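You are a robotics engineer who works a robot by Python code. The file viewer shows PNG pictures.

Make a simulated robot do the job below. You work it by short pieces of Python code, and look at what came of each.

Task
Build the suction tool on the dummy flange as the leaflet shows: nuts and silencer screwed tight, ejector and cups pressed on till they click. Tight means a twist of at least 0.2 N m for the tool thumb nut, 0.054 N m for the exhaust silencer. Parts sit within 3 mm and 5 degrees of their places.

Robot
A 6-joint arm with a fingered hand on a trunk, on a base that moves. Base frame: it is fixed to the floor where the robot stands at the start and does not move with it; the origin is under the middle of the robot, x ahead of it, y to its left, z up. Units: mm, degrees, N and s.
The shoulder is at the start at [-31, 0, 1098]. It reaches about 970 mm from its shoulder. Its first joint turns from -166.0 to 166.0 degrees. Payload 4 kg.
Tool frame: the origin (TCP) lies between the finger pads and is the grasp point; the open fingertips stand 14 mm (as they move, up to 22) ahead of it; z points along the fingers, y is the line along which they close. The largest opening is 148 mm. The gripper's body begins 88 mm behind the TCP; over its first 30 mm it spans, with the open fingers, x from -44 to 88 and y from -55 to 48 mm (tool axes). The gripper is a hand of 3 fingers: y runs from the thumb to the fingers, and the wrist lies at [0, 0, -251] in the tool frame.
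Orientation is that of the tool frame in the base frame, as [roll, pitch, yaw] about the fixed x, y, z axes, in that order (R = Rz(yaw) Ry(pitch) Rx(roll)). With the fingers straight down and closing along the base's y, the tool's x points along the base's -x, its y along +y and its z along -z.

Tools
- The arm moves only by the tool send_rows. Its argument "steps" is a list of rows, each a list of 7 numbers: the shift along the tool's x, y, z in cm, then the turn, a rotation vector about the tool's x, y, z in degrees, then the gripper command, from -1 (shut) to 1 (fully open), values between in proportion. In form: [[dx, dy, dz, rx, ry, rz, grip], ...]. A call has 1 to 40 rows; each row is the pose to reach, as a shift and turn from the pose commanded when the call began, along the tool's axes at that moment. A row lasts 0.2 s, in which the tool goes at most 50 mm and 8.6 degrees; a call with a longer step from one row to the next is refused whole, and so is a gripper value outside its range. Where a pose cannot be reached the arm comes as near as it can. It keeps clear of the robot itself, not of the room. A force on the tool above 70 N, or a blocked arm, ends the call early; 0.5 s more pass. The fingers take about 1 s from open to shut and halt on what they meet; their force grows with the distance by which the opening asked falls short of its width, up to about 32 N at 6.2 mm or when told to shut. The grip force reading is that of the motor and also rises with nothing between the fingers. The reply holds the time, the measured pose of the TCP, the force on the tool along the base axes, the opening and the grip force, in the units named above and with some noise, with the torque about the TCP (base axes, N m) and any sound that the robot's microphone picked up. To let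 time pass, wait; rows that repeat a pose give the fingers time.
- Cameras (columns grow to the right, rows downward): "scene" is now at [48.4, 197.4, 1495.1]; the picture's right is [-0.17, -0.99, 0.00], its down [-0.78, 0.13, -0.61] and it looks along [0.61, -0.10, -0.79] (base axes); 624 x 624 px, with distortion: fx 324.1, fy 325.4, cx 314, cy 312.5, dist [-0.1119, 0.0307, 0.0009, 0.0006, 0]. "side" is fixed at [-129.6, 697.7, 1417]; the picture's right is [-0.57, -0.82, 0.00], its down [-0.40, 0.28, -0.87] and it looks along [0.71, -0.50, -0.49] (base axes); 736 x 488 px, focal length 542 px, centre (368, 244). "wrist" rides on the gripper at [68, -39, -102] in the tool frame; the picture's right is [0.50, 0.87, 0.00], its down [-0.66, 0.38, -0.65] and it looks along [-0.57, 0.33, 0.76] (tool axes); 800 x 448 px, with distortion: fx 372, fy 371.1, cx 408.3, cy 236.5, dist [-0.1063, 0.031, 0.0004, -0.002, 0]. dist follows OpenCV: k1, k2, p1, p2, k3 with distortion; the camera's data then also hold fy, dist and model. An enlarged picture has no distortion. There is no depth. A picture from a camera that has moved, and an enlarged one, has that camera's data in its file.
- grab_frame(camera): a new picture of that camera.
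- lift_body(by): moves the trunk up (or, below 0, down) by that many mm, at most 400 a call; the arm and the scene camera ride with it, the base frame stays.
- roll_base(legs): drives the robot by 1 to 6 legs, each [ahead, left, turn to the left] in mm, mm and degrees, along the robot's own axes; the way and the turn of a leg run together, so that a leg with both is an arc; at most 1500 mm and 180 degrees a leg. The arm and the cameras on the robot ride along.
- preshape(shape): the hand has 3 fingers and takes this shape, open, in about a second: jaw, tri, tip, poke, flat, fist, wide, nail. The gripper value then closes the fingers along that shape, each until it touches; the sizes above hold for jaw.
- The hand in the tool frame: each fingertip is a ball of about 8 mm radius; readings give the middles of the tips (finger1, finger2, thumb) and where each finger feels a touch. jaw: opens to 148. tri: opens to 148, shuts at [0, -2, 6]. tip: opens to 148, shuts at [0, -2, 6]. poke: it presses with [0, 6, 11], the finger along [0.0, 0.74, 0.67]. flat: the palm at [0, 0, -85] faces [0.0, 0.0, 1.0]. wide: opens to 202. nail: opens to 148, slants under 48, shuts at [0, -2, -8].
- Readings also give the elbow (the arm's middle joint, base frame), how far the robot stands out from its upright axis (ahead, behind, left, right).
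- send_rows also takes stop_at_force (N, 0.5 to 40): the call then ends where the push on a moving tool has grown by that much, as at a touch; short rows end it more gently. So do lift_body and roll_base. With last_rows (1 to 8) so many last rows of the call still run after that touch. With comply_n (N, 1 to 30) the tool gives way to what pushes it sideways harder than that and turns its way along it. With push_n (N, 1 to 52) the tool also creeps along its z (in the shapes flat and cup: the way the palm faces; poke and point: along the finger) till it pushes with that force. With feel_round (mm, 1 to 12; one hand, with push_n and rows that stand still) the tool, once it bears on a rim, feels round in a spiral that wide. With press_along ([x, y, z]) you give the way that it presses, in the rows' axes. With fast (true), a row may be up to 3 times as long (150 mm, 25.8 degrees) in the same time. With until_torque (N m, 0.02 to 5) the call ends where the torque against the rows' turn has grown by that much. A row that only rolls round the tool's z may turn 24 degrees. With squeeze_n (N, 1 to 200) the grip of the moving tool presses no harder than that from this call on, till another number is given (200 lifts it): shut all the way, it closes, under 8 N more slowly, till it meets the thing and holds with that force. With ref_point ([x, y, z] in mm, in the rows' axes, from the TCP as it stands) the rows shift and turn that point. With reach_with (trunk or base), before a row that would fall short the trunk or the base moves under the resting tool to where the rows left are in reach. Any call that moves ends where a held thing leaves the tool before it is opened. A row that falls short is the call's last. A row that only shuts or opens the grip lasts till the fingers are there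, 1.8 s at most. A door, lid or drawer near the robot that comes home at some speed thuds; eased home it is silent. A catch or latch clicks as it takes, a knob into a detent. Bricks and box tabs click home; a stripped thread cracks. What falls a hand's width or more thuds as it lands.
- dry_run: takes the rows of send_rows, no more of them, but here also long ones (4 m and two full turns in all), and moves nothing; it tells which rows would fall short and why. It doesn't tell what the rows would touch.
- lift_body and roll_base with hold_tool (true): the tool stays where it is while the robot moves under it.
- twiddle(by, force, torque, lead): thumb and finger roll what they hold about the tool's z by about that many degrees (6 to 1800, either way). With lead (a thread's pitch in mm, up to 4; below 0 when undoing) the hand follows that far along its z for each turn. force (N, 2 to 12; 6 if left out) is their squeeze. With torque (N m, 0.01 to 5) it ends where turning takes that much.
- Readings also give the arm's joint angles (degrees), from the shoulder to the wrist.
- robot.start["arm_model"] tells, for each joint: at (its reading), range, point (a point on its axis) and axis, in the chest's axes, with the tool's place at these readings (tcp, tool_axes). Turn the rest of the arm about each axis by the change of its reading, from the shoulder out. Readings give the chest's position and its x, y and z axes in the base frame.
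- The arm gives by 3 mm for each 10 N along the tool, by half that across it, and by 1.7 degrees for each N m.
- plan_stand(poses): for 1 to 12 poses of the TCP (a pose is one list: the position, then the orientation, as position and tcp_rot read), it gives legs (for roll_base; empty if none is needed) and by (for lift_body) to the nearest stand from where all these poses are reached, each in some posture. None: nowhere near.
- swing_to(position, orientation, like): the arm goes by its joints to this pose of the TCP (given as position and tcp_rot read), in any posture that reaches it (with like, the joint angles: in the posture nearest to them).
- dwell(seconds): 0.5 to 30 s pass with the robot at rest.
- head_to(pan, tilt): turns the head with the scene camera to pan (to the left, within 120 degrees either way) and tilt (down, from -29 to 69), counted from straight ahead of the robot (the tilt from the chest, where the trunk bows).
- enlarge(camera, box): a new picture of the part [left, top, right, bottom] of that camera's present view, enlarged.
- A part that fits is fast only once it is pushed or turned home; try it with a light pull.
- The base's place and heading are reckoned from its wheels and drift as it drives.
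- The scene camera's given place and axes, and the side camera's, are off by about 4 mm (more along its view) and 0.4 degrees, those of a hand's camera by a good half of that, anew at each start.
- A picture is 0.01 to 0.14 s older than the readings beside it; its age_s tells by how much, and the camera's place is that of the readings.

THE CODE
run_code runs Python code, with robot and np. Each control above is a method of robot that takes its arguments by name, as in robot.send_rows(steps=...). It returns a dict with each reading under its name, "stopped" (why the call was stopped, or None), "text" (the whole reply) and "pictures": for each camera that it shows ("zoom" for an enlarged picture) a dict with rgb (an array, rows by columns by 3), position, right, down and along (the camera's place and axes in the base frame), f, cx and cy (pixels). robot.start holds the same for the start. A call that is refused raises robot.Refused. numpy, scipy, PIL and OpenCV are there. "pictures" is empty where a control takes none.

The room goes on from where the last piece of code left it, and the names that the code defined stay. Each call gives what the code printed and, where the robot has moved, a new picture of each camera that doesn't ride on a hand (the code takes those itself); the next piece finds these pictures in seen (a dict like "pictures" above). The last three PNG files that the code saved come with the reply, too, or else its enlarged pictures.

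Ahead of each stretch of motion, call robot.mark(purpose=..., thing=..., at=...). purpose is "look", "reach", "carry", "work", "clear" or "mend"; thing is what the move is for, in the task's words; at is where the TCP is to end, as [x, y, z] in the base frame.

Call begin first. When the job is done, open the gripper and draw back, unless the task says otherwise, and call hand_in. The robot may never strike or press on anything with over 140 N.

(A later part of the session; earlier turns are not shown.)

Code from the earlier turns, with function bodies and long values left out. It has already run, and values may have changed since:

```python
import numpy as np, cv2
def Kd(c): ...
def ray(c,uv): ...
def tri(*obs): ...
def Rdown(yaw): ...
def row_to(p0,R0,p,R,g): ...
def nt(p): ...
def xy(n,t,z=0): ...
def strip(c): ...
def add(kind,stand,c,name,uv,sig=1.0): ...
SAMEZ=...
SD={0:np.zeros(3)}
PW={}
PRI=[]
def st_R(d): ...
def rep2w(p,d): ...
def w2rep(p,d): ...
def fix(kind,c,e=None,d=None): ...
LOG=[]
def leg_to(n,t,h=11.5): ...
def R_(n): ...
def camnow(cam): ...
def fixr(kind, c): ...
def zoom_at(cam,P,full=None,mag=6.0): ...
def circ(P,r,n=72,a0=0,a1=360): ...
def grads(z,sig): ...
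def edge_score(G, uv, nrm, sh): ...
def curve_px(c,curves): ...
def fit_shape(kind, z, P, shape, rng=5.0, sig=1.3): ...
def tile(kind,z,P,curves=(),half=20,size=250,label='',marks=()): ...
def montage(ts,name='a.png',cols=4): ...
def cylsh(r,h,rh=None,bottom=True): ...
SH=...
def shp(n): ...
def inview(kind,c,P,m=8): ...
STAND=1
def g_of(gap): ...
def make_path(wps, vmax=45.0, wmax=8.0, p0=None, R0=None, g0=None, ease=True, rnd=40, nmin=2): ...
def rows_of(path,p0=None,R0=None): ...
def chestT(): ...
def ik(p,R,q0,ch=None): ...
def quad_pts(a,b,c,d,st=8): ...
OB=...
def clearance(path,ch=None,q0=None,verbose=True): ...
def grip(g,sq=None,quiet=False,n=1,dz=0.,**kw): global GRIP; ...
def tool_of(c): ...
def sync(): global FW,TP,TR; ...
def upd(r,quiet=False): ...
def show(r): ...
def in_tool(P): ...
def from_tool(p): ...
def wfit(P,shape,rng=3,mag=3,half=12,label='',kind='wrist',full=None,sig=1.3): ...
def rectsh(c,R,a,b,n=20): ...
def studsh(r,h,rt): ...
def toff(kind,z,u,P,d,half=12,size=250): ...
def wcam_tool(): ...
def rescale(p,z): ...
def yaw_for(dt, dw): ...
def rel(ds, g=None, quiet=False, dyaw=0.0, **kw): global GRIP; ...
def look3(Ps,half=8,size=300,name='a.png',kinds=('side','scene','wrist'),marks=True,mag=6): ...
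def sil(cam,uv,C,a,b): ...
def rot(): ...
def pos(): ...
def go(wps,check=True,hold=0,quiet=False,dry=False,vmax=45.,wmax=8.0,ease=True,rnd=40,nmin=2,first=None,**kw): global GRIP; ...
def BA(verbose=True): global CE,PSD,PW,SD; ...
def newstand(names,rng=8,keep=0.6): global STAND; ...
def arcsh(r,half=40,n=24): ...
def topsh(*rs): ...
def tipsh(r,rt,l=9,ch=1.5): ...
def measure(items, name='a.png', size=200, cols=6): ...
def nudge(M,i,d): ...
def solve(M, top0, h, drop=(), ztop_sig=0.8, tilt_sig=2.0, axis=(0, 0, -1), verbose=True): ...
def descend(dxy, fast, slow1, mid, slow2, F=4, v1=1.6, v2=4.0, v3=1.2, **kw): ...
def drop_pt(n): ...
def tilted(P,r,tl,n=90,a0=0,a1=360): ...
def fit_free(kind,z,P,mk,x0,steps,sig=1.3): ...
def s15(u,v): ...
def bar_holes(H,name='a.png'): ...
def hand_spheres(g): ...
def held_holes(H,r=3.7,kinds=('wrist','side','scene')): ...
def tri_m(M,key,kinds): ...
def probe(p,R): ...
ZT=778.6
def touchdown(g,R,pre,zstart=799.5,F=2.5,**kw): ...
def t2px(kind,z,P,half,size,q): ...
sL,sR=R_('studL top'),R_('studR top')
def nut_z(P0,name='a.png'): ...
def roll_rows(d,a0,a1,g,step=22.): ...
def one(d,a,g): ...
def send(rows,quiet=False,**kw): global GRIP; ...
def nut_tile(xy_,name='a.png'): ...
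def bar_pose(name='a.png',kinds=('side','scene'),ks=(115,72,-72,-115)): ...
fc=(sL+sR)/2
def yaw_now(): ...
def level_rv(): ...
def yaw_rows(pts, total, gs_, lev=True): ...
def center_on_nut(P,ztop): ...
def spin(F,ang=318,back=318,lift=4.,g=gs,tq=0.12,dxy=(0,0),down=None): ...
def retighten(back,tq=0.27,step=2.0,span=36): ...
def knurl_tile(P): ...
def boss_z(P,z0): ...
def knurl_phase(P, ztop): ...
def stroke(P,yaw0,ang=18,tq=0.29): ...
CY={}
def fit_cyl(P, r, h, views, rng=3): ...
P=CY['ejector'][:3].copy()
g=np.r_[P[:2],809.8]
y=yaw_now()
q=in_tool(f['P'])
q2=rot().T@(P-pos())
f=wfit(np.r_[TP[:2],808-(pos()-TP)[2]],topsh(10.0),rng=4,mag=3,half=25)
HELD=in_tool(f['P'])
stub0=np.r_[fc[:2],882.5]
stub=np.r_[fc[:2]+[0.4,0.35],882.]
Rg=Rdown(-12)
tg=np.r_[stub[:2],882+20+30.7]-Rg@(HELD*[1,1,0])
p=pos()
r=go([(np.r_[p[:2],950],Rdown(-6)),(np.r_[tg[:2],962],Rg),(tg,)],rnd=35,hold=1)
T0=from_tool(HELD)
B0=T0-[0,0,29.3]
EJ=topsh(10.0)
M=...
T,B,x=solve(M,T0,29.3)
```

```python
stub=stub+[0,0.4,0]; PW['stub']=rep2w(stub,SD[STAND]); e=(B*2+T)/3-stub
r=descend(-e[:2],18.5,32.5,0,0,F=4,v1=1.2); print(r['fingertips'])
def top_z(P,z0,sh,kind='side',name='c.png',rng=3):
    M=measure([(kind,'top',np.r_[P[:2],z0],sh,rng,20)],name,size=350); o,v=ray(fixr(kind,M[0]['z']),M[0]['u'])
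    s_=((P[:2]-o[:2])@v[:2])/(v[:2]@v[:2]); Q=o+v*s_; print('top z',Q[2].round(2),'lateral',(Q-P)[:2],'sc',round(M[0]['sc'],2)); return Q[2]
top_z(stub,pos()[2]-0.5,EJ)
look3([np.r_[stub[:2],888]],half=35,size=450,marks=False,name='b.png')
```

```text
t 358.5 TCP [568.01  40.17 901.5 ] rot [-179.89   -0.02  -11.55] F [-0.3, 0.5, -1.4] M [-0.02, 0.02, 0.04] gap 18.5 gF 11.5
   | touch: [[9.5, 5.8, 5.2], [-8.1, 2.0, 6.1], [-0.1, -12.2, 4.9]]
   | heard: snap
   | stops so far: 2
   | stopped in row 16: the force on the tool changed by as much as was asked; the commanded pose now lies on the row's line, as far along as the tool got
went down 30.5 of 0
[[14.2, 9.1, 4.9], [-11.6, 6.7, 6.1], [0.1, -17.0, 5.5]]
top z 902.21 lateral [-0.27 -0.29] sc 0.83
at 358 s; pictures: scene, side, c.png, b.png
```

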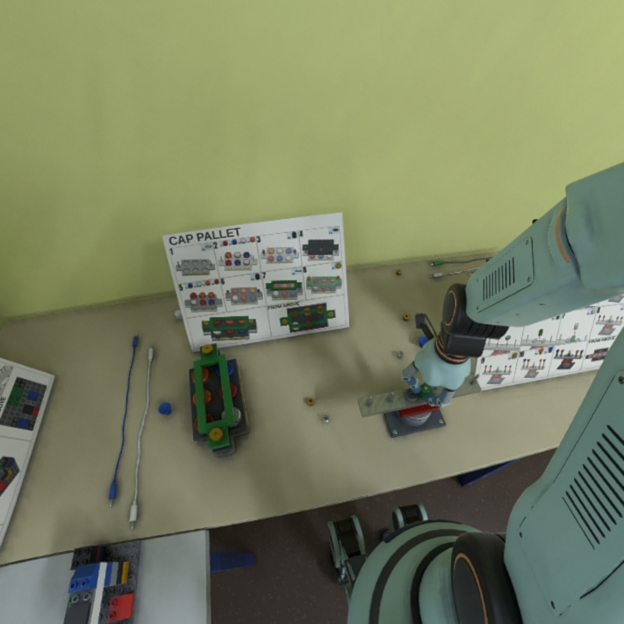

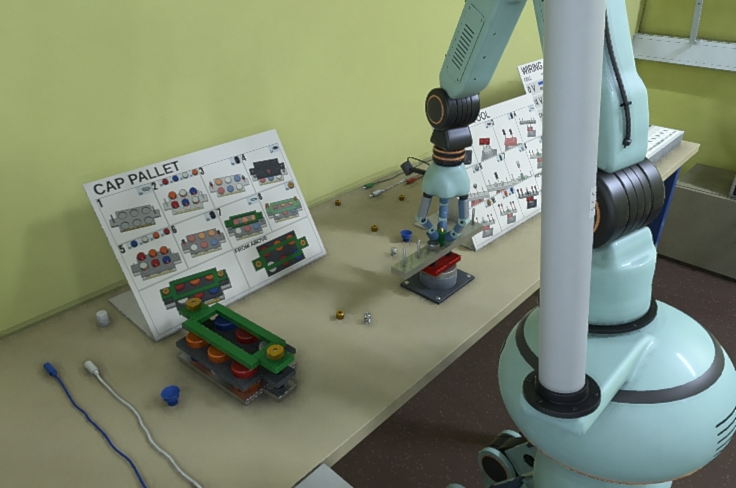

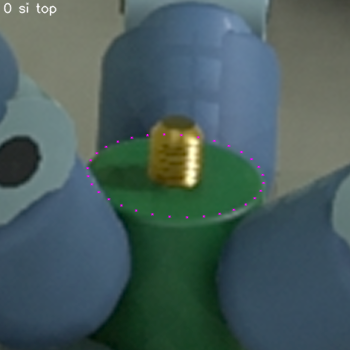

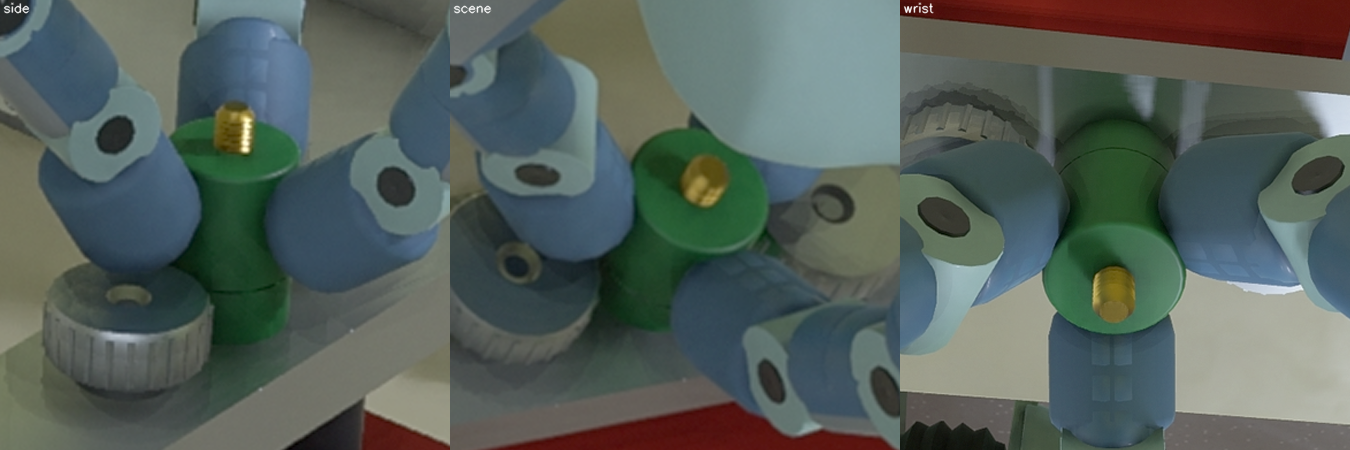

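```python
robot.mark(purpose='work',thing='ejector',at=[float(v) for v in pos()])
r=rel([[0,0,-1.5],[0,0,-3],[0,0,-3],[0,0,-3]]); z1=top_z(stub,902,EJ)
r=rel([[0,0,2],[0,0,3.5],[0,0,3.8],[0,0,3.8],[0,0,3.8]]); z2=top_z(stub,902,EJ)
```

```text
t 359.3 TCP [568.05  40.28 900.99] rot [-179.87   -0.1   -11.55] F [-0.5, -0.3, 4.7] M [0.02, 0.01, 0.01] gap 19.1 gF 11.9
   | mean force: [-0.54, 0.5, 5.2]
   | touch: [[10.0, 5.3, 4.6], [-7.7, 3.3, 6.5], [0.2, -12.3, 5.0]]
   | stops so far: 2
top z 901.35 lateral [-0.5  -0.53] sc 0.85
t 360.4 TCP [568.01  40.26 901.6 ] rot [-179.9    -0.03  -11.56] F [-0.6, 0.9, -2.5] M [-0.02, 0.06, -0.01] gap 18.9 gF 11.5
   | mean force: [-0.07, 0.28, -3.03]
   | touch: [[9.9, 5.0, 5.1], [-7.9, 2.6, 5.4], [0.7, -12.1, 5.0]]
   | stops so far: 2
top z 901.36 lateral [-0.59 -0.63] sc 0.81
at 360 s; pictures: scene, side, c.png
```

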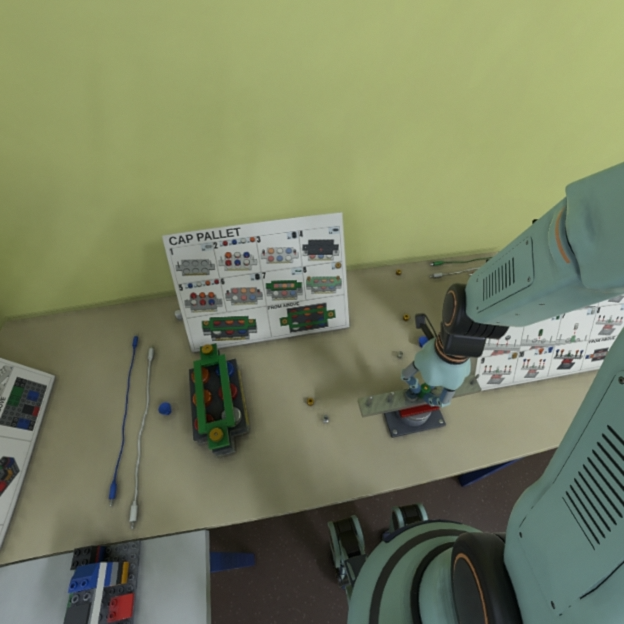

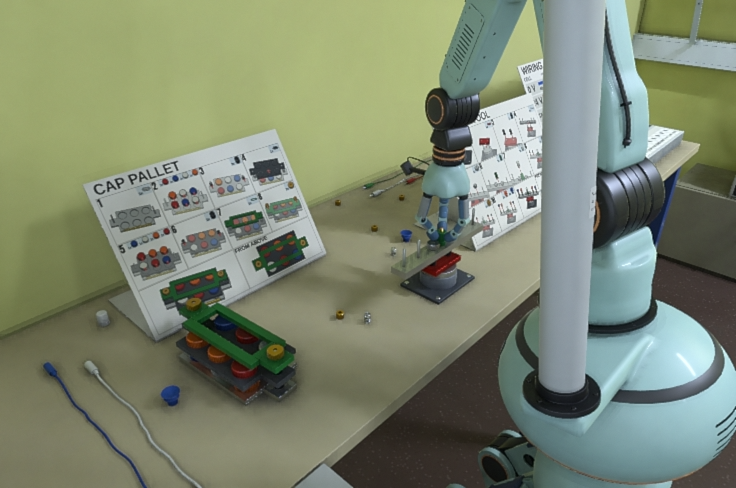

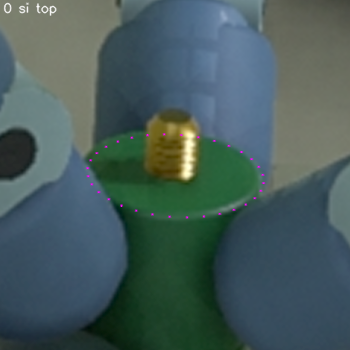

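```python
p=pos(); up=xy(590,-20,960)
robot.mark(purpose='clear',thing='ejector',at=[float(v) for v in up])
r=go([(p+[0,0,45],Rdown(-5)),(up,Rdown(40),g_of(38))],first=g_of(36),rnd=18)
Mb=bar_pose('b.png',kinds=('side',),ks=(116,72,-72,-116))
top_z(stub,902,EJ)
M=measure([('side','tip',np.r_[stub[:2],909],tipsh(3,1.9,6,1.2),2.5,12),('scene','tip',np.r_[stub[:2],909],tipsh(3,1.9,6,1.2),2.5,12)],size=300)
print([(m['Q']-np.r_[stub[:2],909],m['sc']) for m in M]); Mtip=M
robot.mark(purpose='reach',thing='exhaust silencer',at=[float(v) for v in R_('silencer')])
r=upd(robot.roll_base(legs=[leg_to(326,150)])); print(nt(r['robot x, y, heading']))
newstand(['bush1','bush2','bush3','bush4','blue1','blue2','screwFL','screwFR'],rng=9)
```

```text
rows 9 ik err 0.0 q end [  3.   0.   0. 133.   1.  38.  58.] {}
t 363.4 TCP [582.11  97.91 961.17] rot [179.85   0.15  39.89] F [-0.6, -0.2, -0.7] M [-0.03, 0.03, -0.01] gap 38.1 gF 0.1
   | stops so far: 2
side 116 along 0.26 across(+wall) 0.13 0.79
side 72 along 0.68 across(+wall) -0.06 0.81
side -72 along 0.75 across(+wall) 0.46 0.81
side -116 along 0.09 across(+wall) 1.07 1.29
top z 901.91 lateral [-0.06 -0.07] sc 0.85
[(array([-2.16,  2.28,  0.  ]), 1.045628993538786), (array([-0.75,  0.29,  0.  ]), 0.9746755338877108)]
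t 365.5 TCP [592.91 256.32 960.45] rot [179.87   0.22  39.52] F [0.2, -0.4, 0.0] M [-0.04, 0.01, -0.01] gap 38.1 gF 0.1
   | stops so far: 2
[324.15 151.21  11.  ]
bush1 [-0.15 -0.45] 1.05 True; bush2 [-0.67 -1.05] 1.13 True; bush3 [-13.32  -1.7 ] 0.27 False; bush4 [-0.78 -1.19] 1.15 True; blue1 [-0.65 -0.83] 0.96 True; blue2 [ 0.2  -0.63] 0.82 True; screwFL [-0.58 -0.45] 1.17 True; screwFR [-0.71 -0.46] 1.14 True; 
rms mm 0.26 stand [ 0.19 -1.9  -0.07]
scene [-0.43  0.09  0.39 -0.33 -0.02 -0.1 ] +- [1.13 1.09 1.94 0.03 0.07 0.09]
side [ 0.41  3.22 -0.48  0.15  0.24  0.03] +- [2.01 1.39 2.51 0.03 0.1  0.06]
wrist [-0.61 -0.18 -1.17  0.25 -0.05 -0.  ] +- [0.7  1.03 1.28 0.06 0.09 0.1 ]
  worst scene 0 T capleaf FL [2.09 0.47]
  worst scene 0 or2 [ 1.05 -1.33]
  worst wrist 0 spring1 [-0.18  1.01]
at 366 s; pictures: scene, side, b.png, a.png, c.png
```

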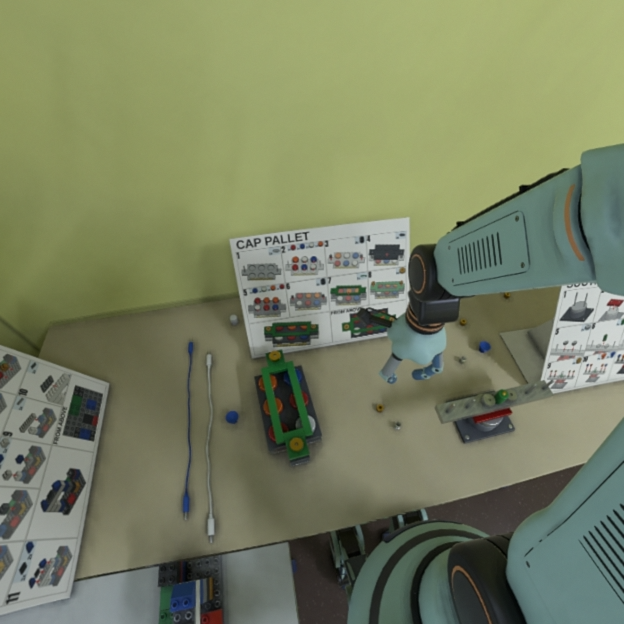

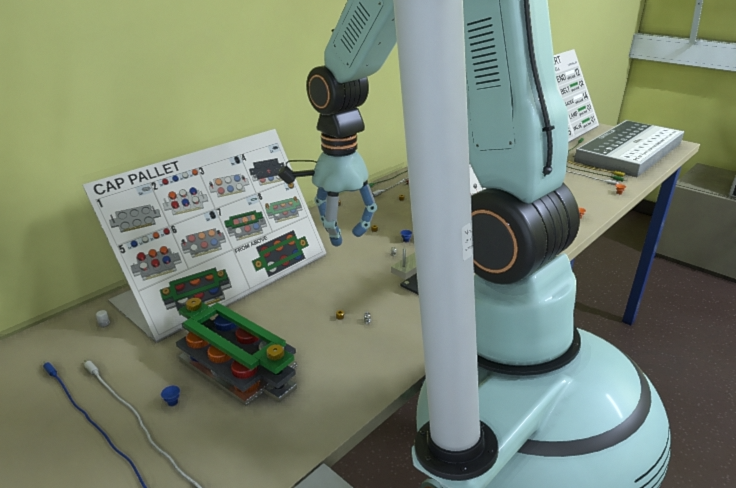

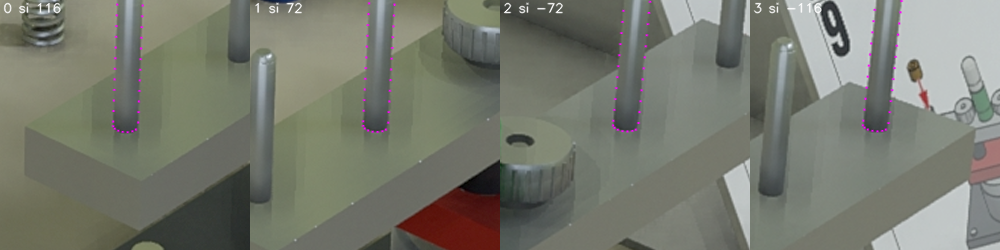

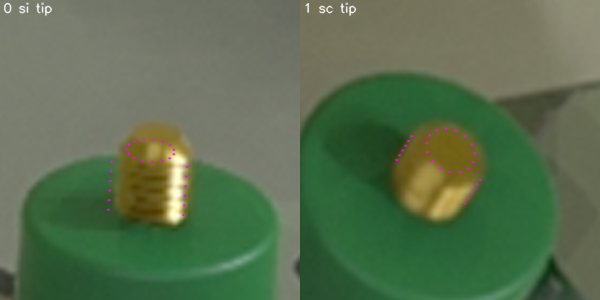

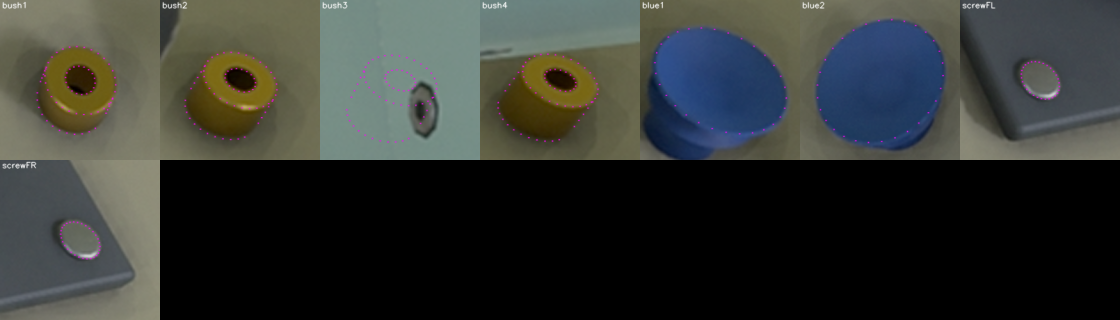

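```python
STAND=4; nudge(Mtip,0,(5,-15)); nudge(Mtip,1,(4,-1)); STAND=5
for m in Mtip: add(m['kind'],4,m['z'],'ejtip',m['u'],1.0)
for m in Mb: add('side',4,m['z'],'pin%d'%m['key'],m['u'],1.0); PW['pin%d'%m['key']]=rep2w(m['Q'],SD[4])
PW['ejtip']=PW['stub']+[0,0,26.3]; SAMEZ.append(['pin116','pin72','pin-72','pin-116']); PRI.append(('pin72',5,np.array([0,0,872.]),np.array([1e4,1e4,0.3])))
Mb2=bar_pose('b.png',kinds=('scene',),ks=(116,72,-72,-116))
M=measure([('scene','tip',R_('ejtip'),tipsh(3,2.1,6,1.2),2,12)],'c.png',size=300); print(M[0]['Q']-R_('ejtip'))
fs=camnow('scene');fd=camnow('side')
ts=[]; E={'TL':xy(957,428,1045),'BL':xy(811,428,780)}; EZ={}
for k,P in E.items():
    for kind,f in(('scene',fs),('side',fd)):
        z=zoom_at(kind,P,f); EZ[k,kind]=z; ts.append(tile(kind,z,P,[],half=20,size=300,marks=[P],label=k+kind))
montage(ts)
```

```text
scene 116 along 1.34 across(+wall) -0.58 0.53
scene 72 along 1.04 across(+wall) -0.37 0.58
scene -72 along 1.09 across(+wall) 0.23 0.61
scene -116 along 0.82 across(+wall) 0.53 1.03
[-0.37  0.08  0.  ]
at 366 s; pictures: b.png, c.png, a.png
```

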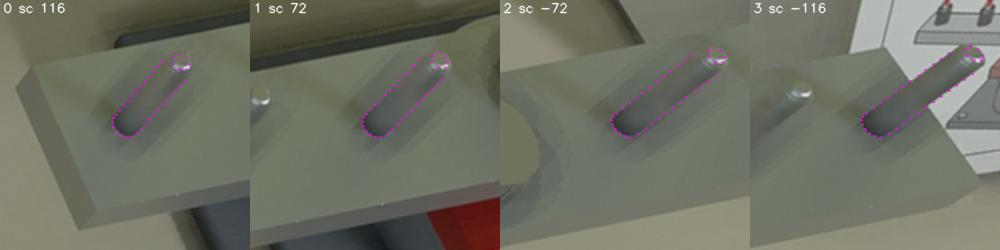

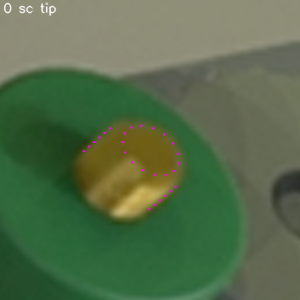

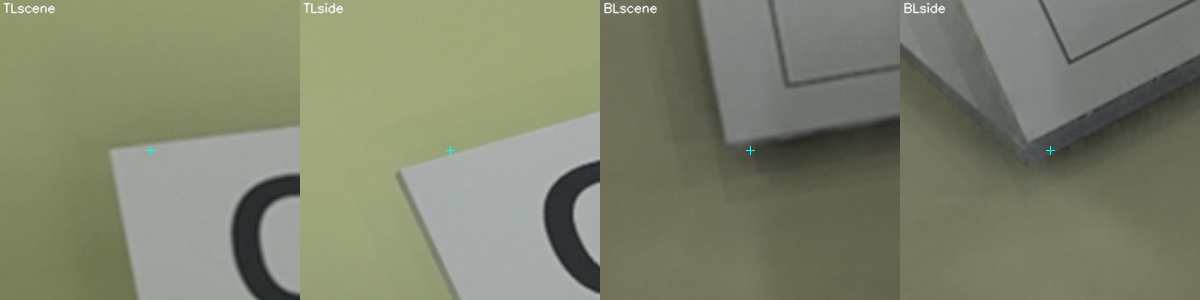

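```python
add('scene',5,M[0]['z'],'ejtip',M[0]['u'],1.0)
for m in Mb2: add('scene',5,m['z'],'pin%d'%m['key'],m['u'],1.0)
BA(False)
for n in['ejtip','stub','pin116','pin72','pin-72','pin-116','silencer']: print(n,R_(n),nt(R_(n)))
LE={}
for k,(a,b) in {'TL':((110,150),(101,172)),'BL':((127,145),(130,143))}.items():
    P=E[k]; Q,e=tri((fixr('scene',EZ[k,'scene']),t2px('scene',EZ[k,'scene'],P,20,300,a)),(fixr('side',EZ[k,'side']),t2px('side',EZ[k,'side'],P,20,300,b))); LE[k]=nt(Q); print(k,nt(Q),e)
Pw=from_tool([0,0,-190]); z=zoom_at('side',Pw,fd,2.2)
cur=[np.array([from_tool([r*np.cos(a),r*np.sin(a),zz]) for a in np.linspace(0,6.28,80)]) for r,zz in((50,-95),(30,-160),(36,-200),(45,-251))]
z2=zoom_at('scene',Pw,fs,2.5)
montage([tile('side',z,Pw,cur,half=130,size=650),tile('scene',z2,Pw,cur,half=130,size=650)])
```

```text
ejtip [569.32  39.83 908.43] [565.84 -74.47 908.43]
stub [569.75  39.73 882.  ] [566.23 -74.66 882.  ]
pin116 [543.66 153.39 872.06] [563.33  41.92 872.06]
pin72 [553.26 110.37 872.  ] [564.16  -2.15 872.  ]
pin-72 [584.72 -30.05 872.  ] [ 566.99 -146.03  872.  ]
pin-116 [594.64 -73.28 872.03] [ 568.09 -190.36  872.03]
silencer [822.04 647.71 801.71] [934.67 470.82 801.71]
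TL [ 960.94  433.63 1042.5 ] [0.16, 0.16]
BL [810.34 430.57 783.14] [0.04, 0.04]
at 366 s; pictures: a.png
```

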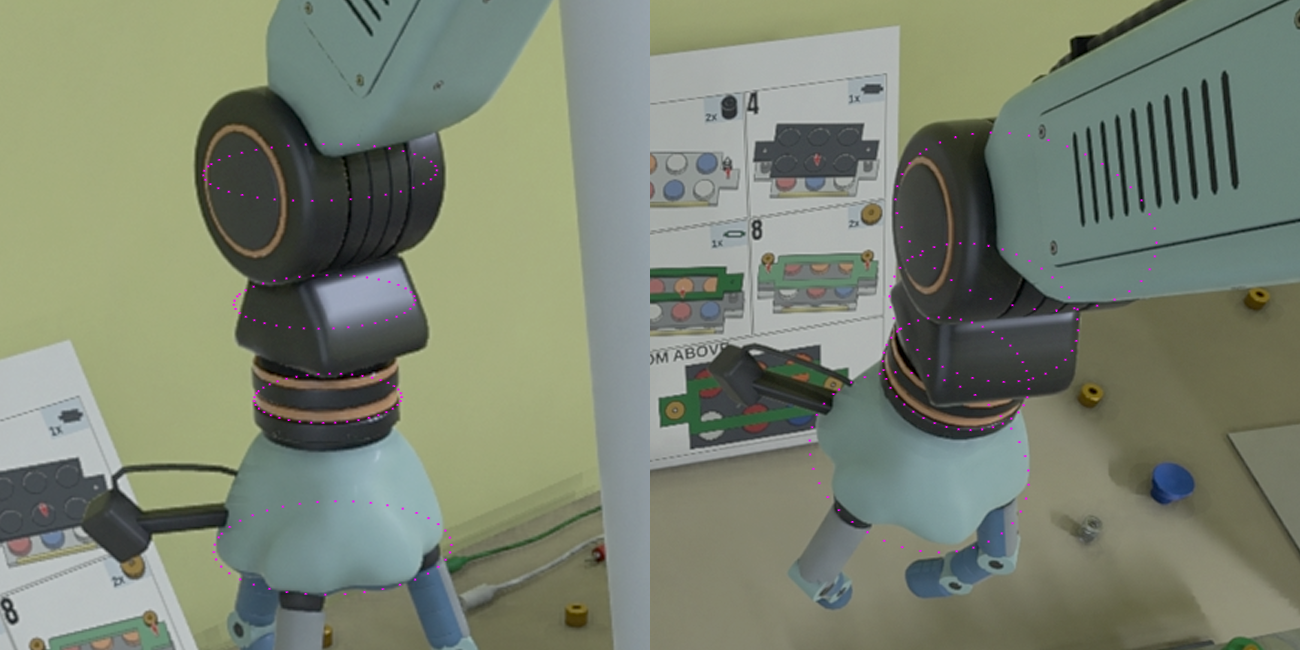

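```python
print(pos(), nt(pos()), yaw_now())
print(OB)
```

```text
[593.75 256.26 960.28] [632.92 132.74 960.28] 39.561657617692596
{'capleaf': <scipy.spatial._ckdtree.cKDTree object at 0x7f6bcd562260>, 'sucleaf': <scipy.spatial._ckdtree.cKDTree object at 0x7f6bcd561c40>, 'pallet': <scipy.spatial._ckdtree.cKDTree object at 0x7f6bcd5620a0>}
at 366 s; pictures: none, as the robot has not moved
```

```python
from PIL import Image
a=camnow('scene'); b=camnow('side')
Image.fromarray(a['rgb']).resize((936,936)).save('a.png'); Image.fromarray(b['rgb']).resize((1104,732)).save('b.png')
for k in OB: 
    d=np.array([nt(p) for p in OB[k].data]); print(k,d.min(0),d.max(0),len(d))
print({k:nt(R_(k)).round(1) for k in PW})
```

```text
capleaf [811.   8. 782.] [ 968.  428. 1045.] 2106
sucleaf [ 570. -660.  782.] [ 726. -237. 1048.] 2106
pallet [560. 305. 790.] [790. 425. 865.] 2550
{'T base FL': array([515.3, -12.3, 779.5]), 'T capleaf FL': array([812.2, 430.3, 779.5]), 'T leaflet FL': array([ 581.9, -238.5,  779.5]), 'T plate NL': array([861.7, -42.4, 779.5]), 'blue1': array([ 731. , -166.3,  800.1]), 'blue2': array([658.5, 481.8, 800.2]), 'bush1': array([627.4, 149.6, 789.3]), 'bush2': array([ 821.9, -152.3,  789.3]), 'bush3': array([ 995.4, -191. ,  789.3]), 'bush4': array([ 892.4, -336.4,  789.4]), 'ejector tip': array([523.2, 147.1, 814.5]), 'leaflet foot BL': array([ 772.4, -243.3,  779. ]), 'nut1': array([726.7, 485.2, 791.6]), 'nut2': array([ 516.4, -421.2,  791.5]), 'or1': array([ 487.6, -568.4,  800.2]), 'or2': array([ 473.2, -792.5,  800.2]), 'plate FR': array([949.5, -91.3, 789.4]), 'plate NL': array([861.5, -42. , 789.4]), 'plate NR': array([861.8, -91.1, 789.3]), 'plate h1': array([880.2, -67.1, 789.4]), 'plate h2': array([932.3, -67. , 789.3]), 'screwBL': array([604.9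, -19.7, 787.2]), 'screwFL': array([524.7, -20.9, 787.1]), 'screwFR': array([ 526.6, -131. ,  787.1]), 'silencer': array([934.7, 470.8, 801.7]), 'spacer1': array([ 465.2, -123.5,  799.2]), 'spacer2': array([882.9, 511.4, 799.2]), 'spring1': array([581.4, 122.6, 795.5]), 'spring2': array([709.3, -95.4, 795.4]), 'studL base': array([565.3, -49.3, 824. ]), 'studL top': array([565.3, -49.3, 884.2]), 'studR base': array([ 566.1, -101.3,  824. ]), 'studR top': array([ 566.2, -101.3,  884.2]), 'spring3': array([ 923.2, -540.6,  797. ]), 'spring4': array([ 867.1, -715.3,  797. ]), 'stub': array([566.2, -74.7, 882. ]), 'pin116': array([563.3,  41.9, 872.1]), 'pin72': array([564.2,  -2.2, 872. ]), 'pin-72': array([ 567., -146.,  872.]), 'pin-116': array([ 568.1, -190.4,  872. ]), 'ejtip': array([565.8, -74.5, 908.4])}
at 366 s; pictures: a.png, b.png
```

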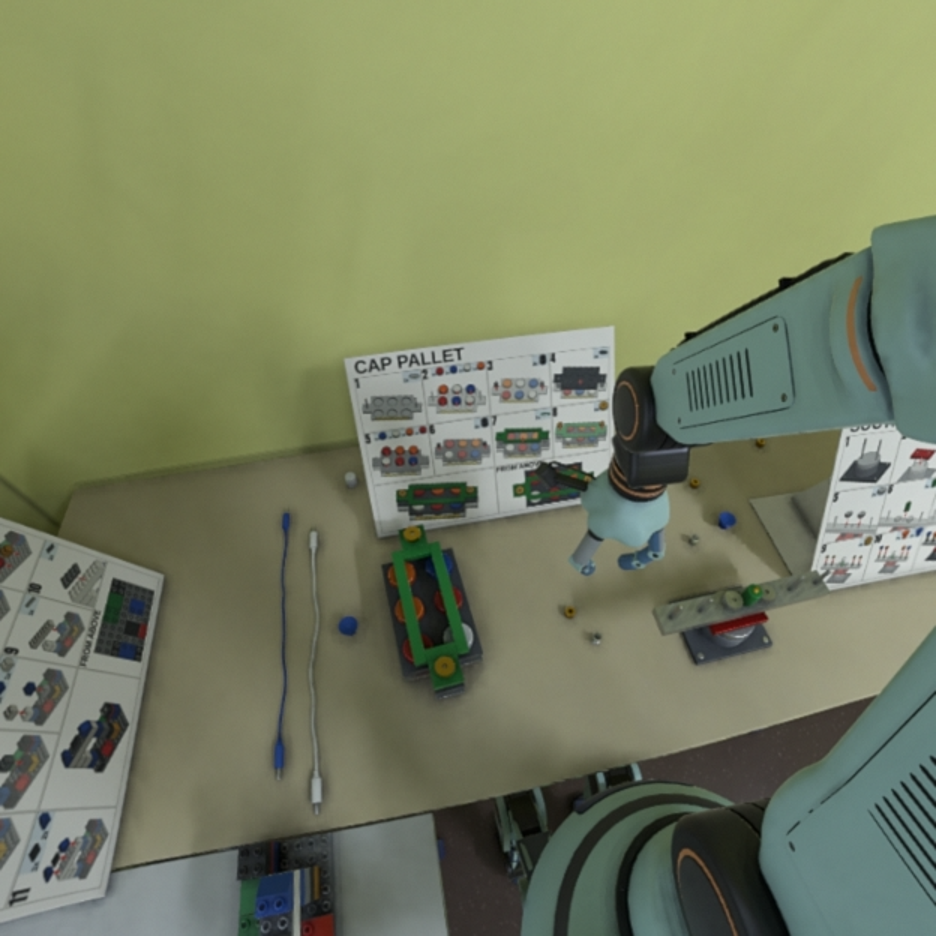

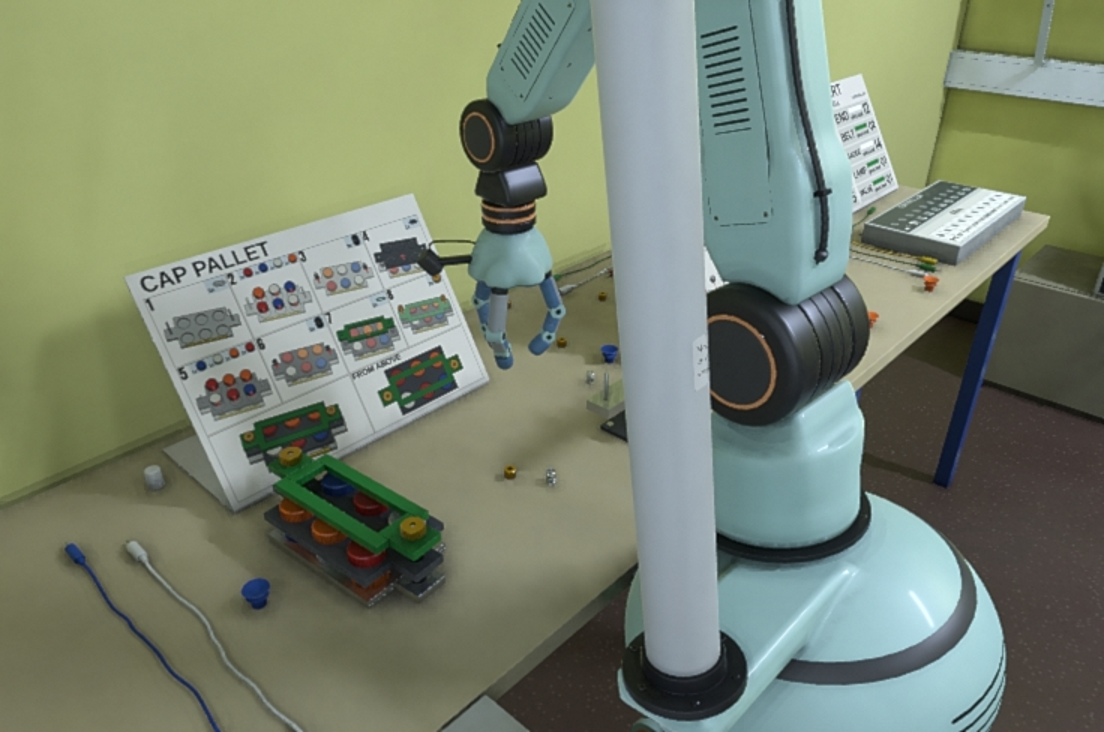

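```python
S=R_('silencer'); print(S,nt(S))
look3([S-[0,0,10]],half=22,size=400,kinds=('side','scene'),marks=False)
vs=[(k,zoom_at(k,S,camnow(k),6)) for k in('side','scene')]
x=fit_cyl(S,9.3,23,vs); print(x,nt(x[:3]))
montage([tile(k,z,x[:3]-[0,0,10],cylsh(x[3],x[2]-ZT)(x[:3],fixr(k,z)),half=22,size=400) for k,z in vs],'b.png',cols=2)
```

```text
[822.04 647.71 801.71] [934.67 470.82 801.71]
[821.97 648.5  801.96   9.41] [934.76 471.6  801.96]
at 366 s; pictures: a.png, b.png
```

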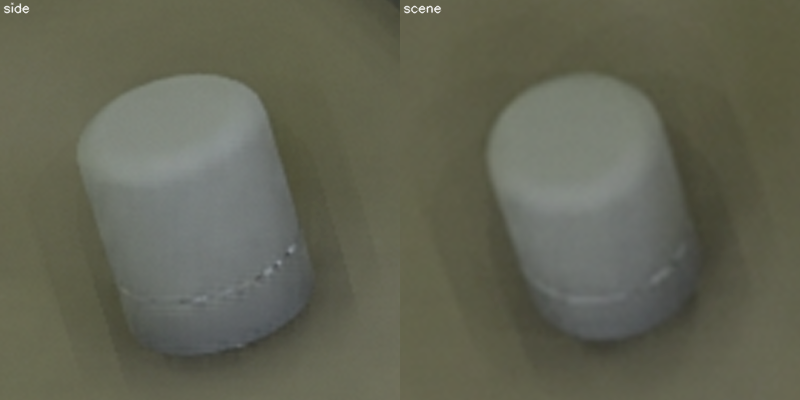

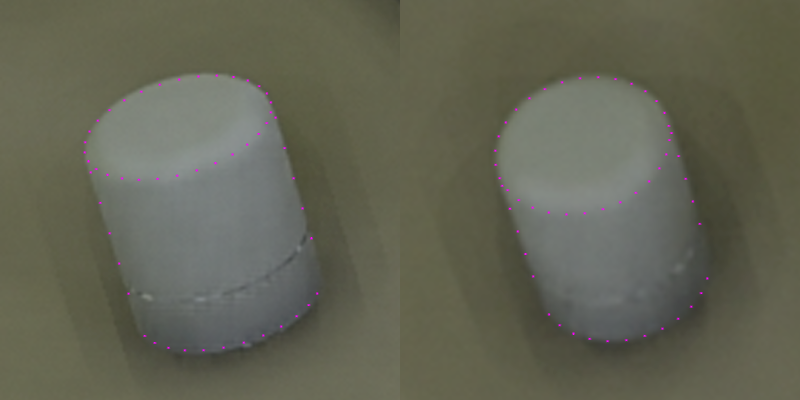

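```python
import re
print(len(LOG))
for i,t in enumerate(LOG):
    L=t.split('\n'); d={l.split(':')[0]:l for l in L if ':' in l}
    known=('time_s','position','tcp_rot','ft_force','moment','finger_gap','finger_force','shape','fingertips','joint','elbow','trunk travel','robot x','stands out','chest ','head pan')
    ex=[l for l in L if not l.startswith(known)]
    if i>=45: print(i,' '.join(l.split(':',1)[-1] for l in L if l.startswith(known[:7])),'|',' '.join(ex)[:260])
```

```text
ine, as far along as the tool got
68  249.4  [575.3, 13.5, 911.3]  [179.9, -0.3, -118.7]  [0.2, 1.5, -0.3]  [-0.02, -0.02, -0.01]  8.5  0.2 | stops so far: 2
69  253.3  [575.6, 14.5, 906.5]  [179.9, 0.2, -80.8]  [-1.5, -0.8, 11.7]  [-0.04, 0.08, 0.04]  7.6  0.1 | touch: [[9.6, 2.6, 15.5], [-9.0, 3.9, 15.0], -] stops so far: 2
70  256.8  [576.7, 13.2, 906.8]  [180.0, -0.1, -118.6]  [0.7, -0.8, -0.2]  [0.02, -0.01, 0.01]  7.5  0.1 | stops so far: 2
71  260.7  [576.8, 14.1, 904.1]  [-179.9, 0.0, -80.6]  [-1.6, 0.6, 11.4]  [0.05, 0.09, 0.06]  8.8  0.0 | touch: [[9.8, 4.1, 14.1], [-10.4, 3.8, 14.4], -] stops so far: 2
72  264.3  [576.6, 14.0, 904.5]  [179.8, 0.1, -118.9]  [0.0, 0.2, 0.5]  [0.04, -0.01, 0.0]  7.9  0.1 | stops so far: 2
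73  268.3  [576.7, 12.9, 904.2]  [-180.0, -0.1, -80.5]  [1.3, 0.9, 15.2]  [0.09, 0.05, -0.03]  6.8  0.0 | touch: [[9.3, 3.8, 15.1], [-8.5, 4.8, 13.7], -] stops so far: 2
74  271.7  [574.3, 13.9, 904.5]  [179.6, -0.3, -118.4]  [-1.3, 1.9, 3.7]  [0.01, 0.07, -0.03]  7.0  0.1 | touch: [[10.4, 5.3, 14.9], [-11.1, 4.9, 14.9], -] stops so far: 2
75  275.7  [574.2, 14.7, 903.2]  [179.8, 0.2, -80.5]  [-3.4, 0.4, 12.4]  [0.12, 0.1, 0.04]  9.0  0.1 | touch: [[12.2, 3.7, 14.8], [-10.3, 4.5, 15.4], [1.3, -14.0, 14.2]] stops so far: 2
76  279.2  [572.1, 14.6, 904.9]  [179.6, 0.2, -118.7]  [-3.6, 6.1, 7.1]  [0.15, 0.02, -0.03]  8.7  0.0 | touch: [[11.9, 2.8, 14.6], [-9.8, 2.4, 15.1], [0.5, -13.5, 15.2]] stops so far: 2
77  283.1  [575.7, 13.3, 902.5]  [179.9, 0.2, -80.4]  [-2.9, 1.5, 12.0]  [0.0, 0.11, -0.01]  8.4  0.0 | touch: [[8.1, 5.0, 13.6], [-9.4, 3.1, 13.3], -] stops so far: 2
78  285.0  [577.3, 12.6, 905.3]  [-179.9, -0.2, 41.9]  [0.3, -0.3, 0.6]  [-0.02, 0.02, 0.0]  7.9  0.1 | stops so far: 2
79  286.3  [575.1, 13.0, 892.3]  [179.9, 0.0, 54.2]  [0.8, -0.1, 0.0]  [0.02, 0.02, 0.03]  34.1  0.1 | stops so far: 2
80  287.7  [573.7, 12.5, 891.7]  [180.0, 0.0, 54.1]  [-1.4, 0.5, 0.2]  [0.03, 0.03, 0.02]  19.0  21.0 | mean force: [-0.59, 0.28, 0.49] touch: [[11.3, 6.8, 5.8], [-9.9, 5.9, 5.7], [-0.1, -11.3, 5.8]] stops so far: 2
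81  289.2  [573.7, 12.5, 891.5]  [-179.7, 0.2, 40.3]  [-3.5, -1.0, -0.7]  [-0.02, 0.0, 0.0]  18.8  30.0 | touch: [[12.2, 6.0, 4.9], [-10.3, 5.8, 4.8], [-0.1, -11.9, 6.1]] stops so far: 2
82  293.7  [576.5, 13.5, 909.1]  [-180.0, -0.2, -119.8]  [0.3, -0.1, -0.1]  [-0.01, -0.03, -0.02]  7.5  0.0 | stops so far: 2
83  297.6  [575.6, 13.4, 902.5]  [-180.0, -0.1, -82.0]  [-1.1, -2.2, 13.5]  [-0.09, 0.07, 0.06]  7.1  0.1 | touch: [[9.9, 5.0, 15.3], [-9.1, 4.5, 14.7], -] stops so far: 2
84  300.9  [575.4, 13.9, 906.9]  [-179.7, -0.2, 178.2]  [0.3, -0.3, 0.5]  [-0.02, -0.03, -0.01]  7.7  0.0 | stops so far: 2
85  305.6  [576.5, 11.3, 903.4]  [179.7, -0.1, -71.6]  [-0.1, -3.3, 7.6]  [0.0, 0.05, 0.05]  7.2  0.2 | touch: [-, [-13.1, 3.9, 16.4], -] stops so far: 2 stopped in row 19: the torque grew by the amount asked; the commanded pose is now the measured one
86  306.9  [574.7, 14.7, 889.4]  [-180.0, -0.3, -65.1]  [-0.8, -0.2, 2.7]  [0.0, 0.02, -0.04]  34.1  0.1 | touch: [-, [-20.4, 11.6, 15.0], -] stops so far: 2
87  308.5  [577.5, 14.6, 889.2]  [-179.8, -0.5, -65.1]  [1.9, -0.4, 0.2]  [0.0, -0.01, -0.02]  18.4  29.8 | mean force: [1.11, 0.06, 0.85] touch: [[11.0, 6.3, 4.8], [-11.5, 7.3, 5.9], [-0.1, -11.1, 4.6]] stops so far: 2
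88  310.2  [577.4, 14.9, 889.0]  [-180.0, -0.3, -80.5]  [1.1, 2.5, -0.6]  [0.01, 0.0, 0.13]  18.8  29.9 | touch: [[11.9, 6.5, 5.4], [-9.9, 8.0, 6.1], [0.6, -11.4, 5.1]] stops so far: 2
89  313.9  [573.9, 14.1, 888.0]  [179.9, 0.0, -64.3]  [0.1, 3.5, -0.4]  [0.04, 0.02, 0.04]  23.0  30.5 | mean force: [-0.47, 1.13, 0.13] touch: [[11.3, 5.6, 5.0], [-10.6, 5.2, 5.9], [1.2, -13.6, 3.8]] stops so far: 2
90  316.0  [574.0, 14.0, 888.0]  [179.9, 0.0, -82.1]  [-1.3, 2.7, 0.5]  [-0.01, -0.01, 0.14]  22.7  29.8 | touch: [[10.9, 5.0, 6.4], [-10.0, 6.9, 5.3], [0.2, -12.8, 3.6]] stops so far: 2
91  319.0  [576.3, 13.6, 890.0]  [180.0, 0.1, -64.4]  [0.9, 0.9, 0.6]  [-0.01, 0.05, 0.02]  22.0  20.5 | mean force: [-0.15, 0.39, -0.16] touch: [[9.9, 5.2, 4.9], [-10.8, 7.6, 4.8], [-0.2, -11.6, 4.7]] stops so far: 2
92  321.2  [576.4, 13.4, 889.7]  [-179.8, 0.1, -82.1]  [2.5, -0.5, 0.7]  [0.03, 0.02, 0.1]  22.3  29.5 | touch: [[10.6, 4.5, 4.4], [-9.6, 8.8, 4.5], [-1.3, -11.4, 5.2]] stops so far: 2
93  324.4  [576.0, 13.7, 889.6]  [-179.9, 0.1, -64.3]  [2.0, 0.5, 0.2]  [-0.01, 0.02, -0.05]  21.5  30.5 | mean force: [1.36, 0.54, -0.12] touch: [[11.1, 6.3, 4.9], [-11.0, 8.0, 4.8], [0.6, -11.8, 5.0]] stops so far: 2
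94  326.7  [575.9, 14.1, 889.5]  [-179.9, 0.0, -81.7]  [3.2, 2.1, 0.6]  [0.0, 0.0, 0.19]  21.5  29.3 | touch: [[12.1, 5.0, 5.1], [-10.5, 7.7, 5.4], [0.4, -12.5, 5.2]] stops so far: 2
95  327.8  [576.1, 13.6, 889.5]  [-180.0, -0.1, -87.7]  [-0.2, -1.6, -0.3]  [0.01, 0.02, 0.21]  21.2  30.1 | touch: [[11.4, 5.9, 4.0], [-10.8, 5.9, 4.2], [-0.1, -12.0, 3.4]] stops so far: 2
96  330.8  [574.5, 14.4, 889.8]  [180.0, -0.1, -64.6]  [-0.9, 1.6, 0.2]  [0.02, 0.0, 0.02]  22.6  21.2 | mean force: [-0.71, 0.62, -0.06] touch: [[10.9, 6.3, 4.6], [-9.6, 6.1, 5.4], [0.4, -13.6, 5.0]] stops so far: 2
97  333.4  [575.0, 14.5, 889.6]  [-180.0, -0.2, -86.2]  [-0.3, 0.8, 0.5]  [-0.01, -0.02, 0.15]  23.4  30.0 | touch: [[11.5, 4.3, 5.4], [-10.6, 8.0, 5.4], [0.2, -13.4, 3.9]] stops so far: 2
98  335.9  [574.6, 13.9, 889.4]  [179.9, -0.1, -64.2]  [-0.7, -1.7, -0.5]  [0.03, 0.0, -0.02]  26.3  29.9 | mean force: [-1.01, -1.05, 0.33] touch: [[9.6, 4.7, 4.1], [-9.9, 6.8, 3.8], [0.3, -12.6, 4.5]] stops so far: 2
99  340.2  [574.1, 14.3, 889.4]  [-179.7, 0.0, -85.7]  [-1.9, 0.0, -0.4]  [-0.04, 0.03, 0.2]  26.1  30.3 | touch: [[11.3, 5.0, 3.8], [-10.5, 7.2, 3.6], [0.2, -12.7, 4.3]] stops so far: 2
100  342.4  [575.5, 13.7, 890.3]  [-179.7, 0.0, -64.6]  [-0.9, 0.8, 0.1]  [0.03, -0.01, -0.04]  26.5  20.9 | mean force: [-0.1, 0.19, 0.12] touch: [[10.5, 5.2, 3.9], [-11.5, 7.2, 3.5], [0.2, -12.2, 3.9]] stops so far: 2
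101  344.7  [575.8, 13.6, 890.0]  [-179.8, 0.2, -86.1]  [-1.4, -1.2, 0.7]  [0.0, 0.0, 0.24]  26.3  30.2 | touch: [[11.6, 3.5, 3.7], [-8.4, 9.2, 4.9], [0.4, -11.9, 2.9]] stops so far: 2
102  345.4  [575.7, 13.3, 890.0]  [-179.7, 0.3, -91.0]  [-2.4, 0.1, 0.2]  [0.01, 0.01, 0.26]  26.3  29.8 | touch: [[10.9, 3.0, 4.4], [-9.8, 8.1, 3.7], [0.2, -11.7, 3.4]] stops so far: 2
103  349.9  [486.4, 249.5, 807.1]  [179.5, 0.1, -15.5]  [0.5, 0.3, 0.5]  [-0.01, -0.04, 0.01]  42.1  0.0 | stops so far: 2
104  350.6  [483.6, 249.6, 809.4]  [179.9, -0.2, -10.2]  [0.4, -0.1, 0.1]  [0.01, 0.01, 0.02]  42.1  0.1 | stops so far: 2
105  352.1  [483.6, 249.4, 809.4]  [179.9, -0.2, -10.2]  [0.5, -0.4, 0.2]  [-0.03, -0.02, -0.02]  17.0  8.6 | mean force: [-0.15, -0.01, 0.23] touch: [[9.6, 5.2, 6.5], [-8.0, 4.3, 5.6], [0.5, -10.7, 6.0]] stops so far: 2
106  354.7  [571.3, 39.2, 933.7]  [-179.7, -0.1, -11.5]  [0.0, -0.6, -0.3]  [0.03, -0.02, -0.01]  18.3  8.6 | touch: [[10.1, 5.1, 5.3], [-8.1, 3.1, 6.2], [-1.0, -11.6, 5.3]] stops so far: 2
107  358.5  [567.6, 38.8, 903.3]  [-179.8, -0.1, -11.5]  [-0.3, 0.5, -1.4]  [-0.02, 0.02, 0.04]  18.5  11.5 | touch: [[9.5, 5.8, 5.2], [-8.1, 2.0, 6.1], [-0.1, -12.2, 4.9]] heard: snap stops so far: 2 stopped in row 16: the force on the tool changed by as much as was asked; the commanded pose now lies on the row's line, as far along as the tool got
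108  359.3  [567.6, 38.9, 902.8]  [-179.8, -0.2, -11.5]  [-0.5, -0.3, 4.7]  [0.02, 0.01, 0.01]  19.1  11.9 | mean force: [-0.54, 0.5, 5.2] touch: [[10.0, 5.3, 4.6], [-7.7, 3.3, 6.5], [0.2, -12.3, 5.0]] stops so far: 2
109  360.4  [567.6, 38.9, 903.4]  [-179.8, -0.1, -11.5]  [-0.6, 0.9, -2.5]  [-0.02, 0.06, -0.01]  18.9  11.5 | mean force: [-0.07, 0.28, -3.03] touch: [[9.9, 5.0, 5.1], [-7.9, 2.6, 5.4], [0.7, -12.1, 5.0]] stops so far: 2
110  363.4  [582.4, 96.8, 961.2]  [179.9, 0.0, 39.9]  [-0.6, -0.2, -0.7]  [-0.03, 0.03, -0.01]  38.1  0.1 | stops so far: 2
111  365.5  [594.6, 256.2, 960.1]  [179.9, 0.0, 39.6]  [0.2, -0.4, 0.0]  [-0.04, 0.01, -0.01]  38.1  0.1 | stops so far: 2
at 366 s; pictures: none, as the robot has not moved
```

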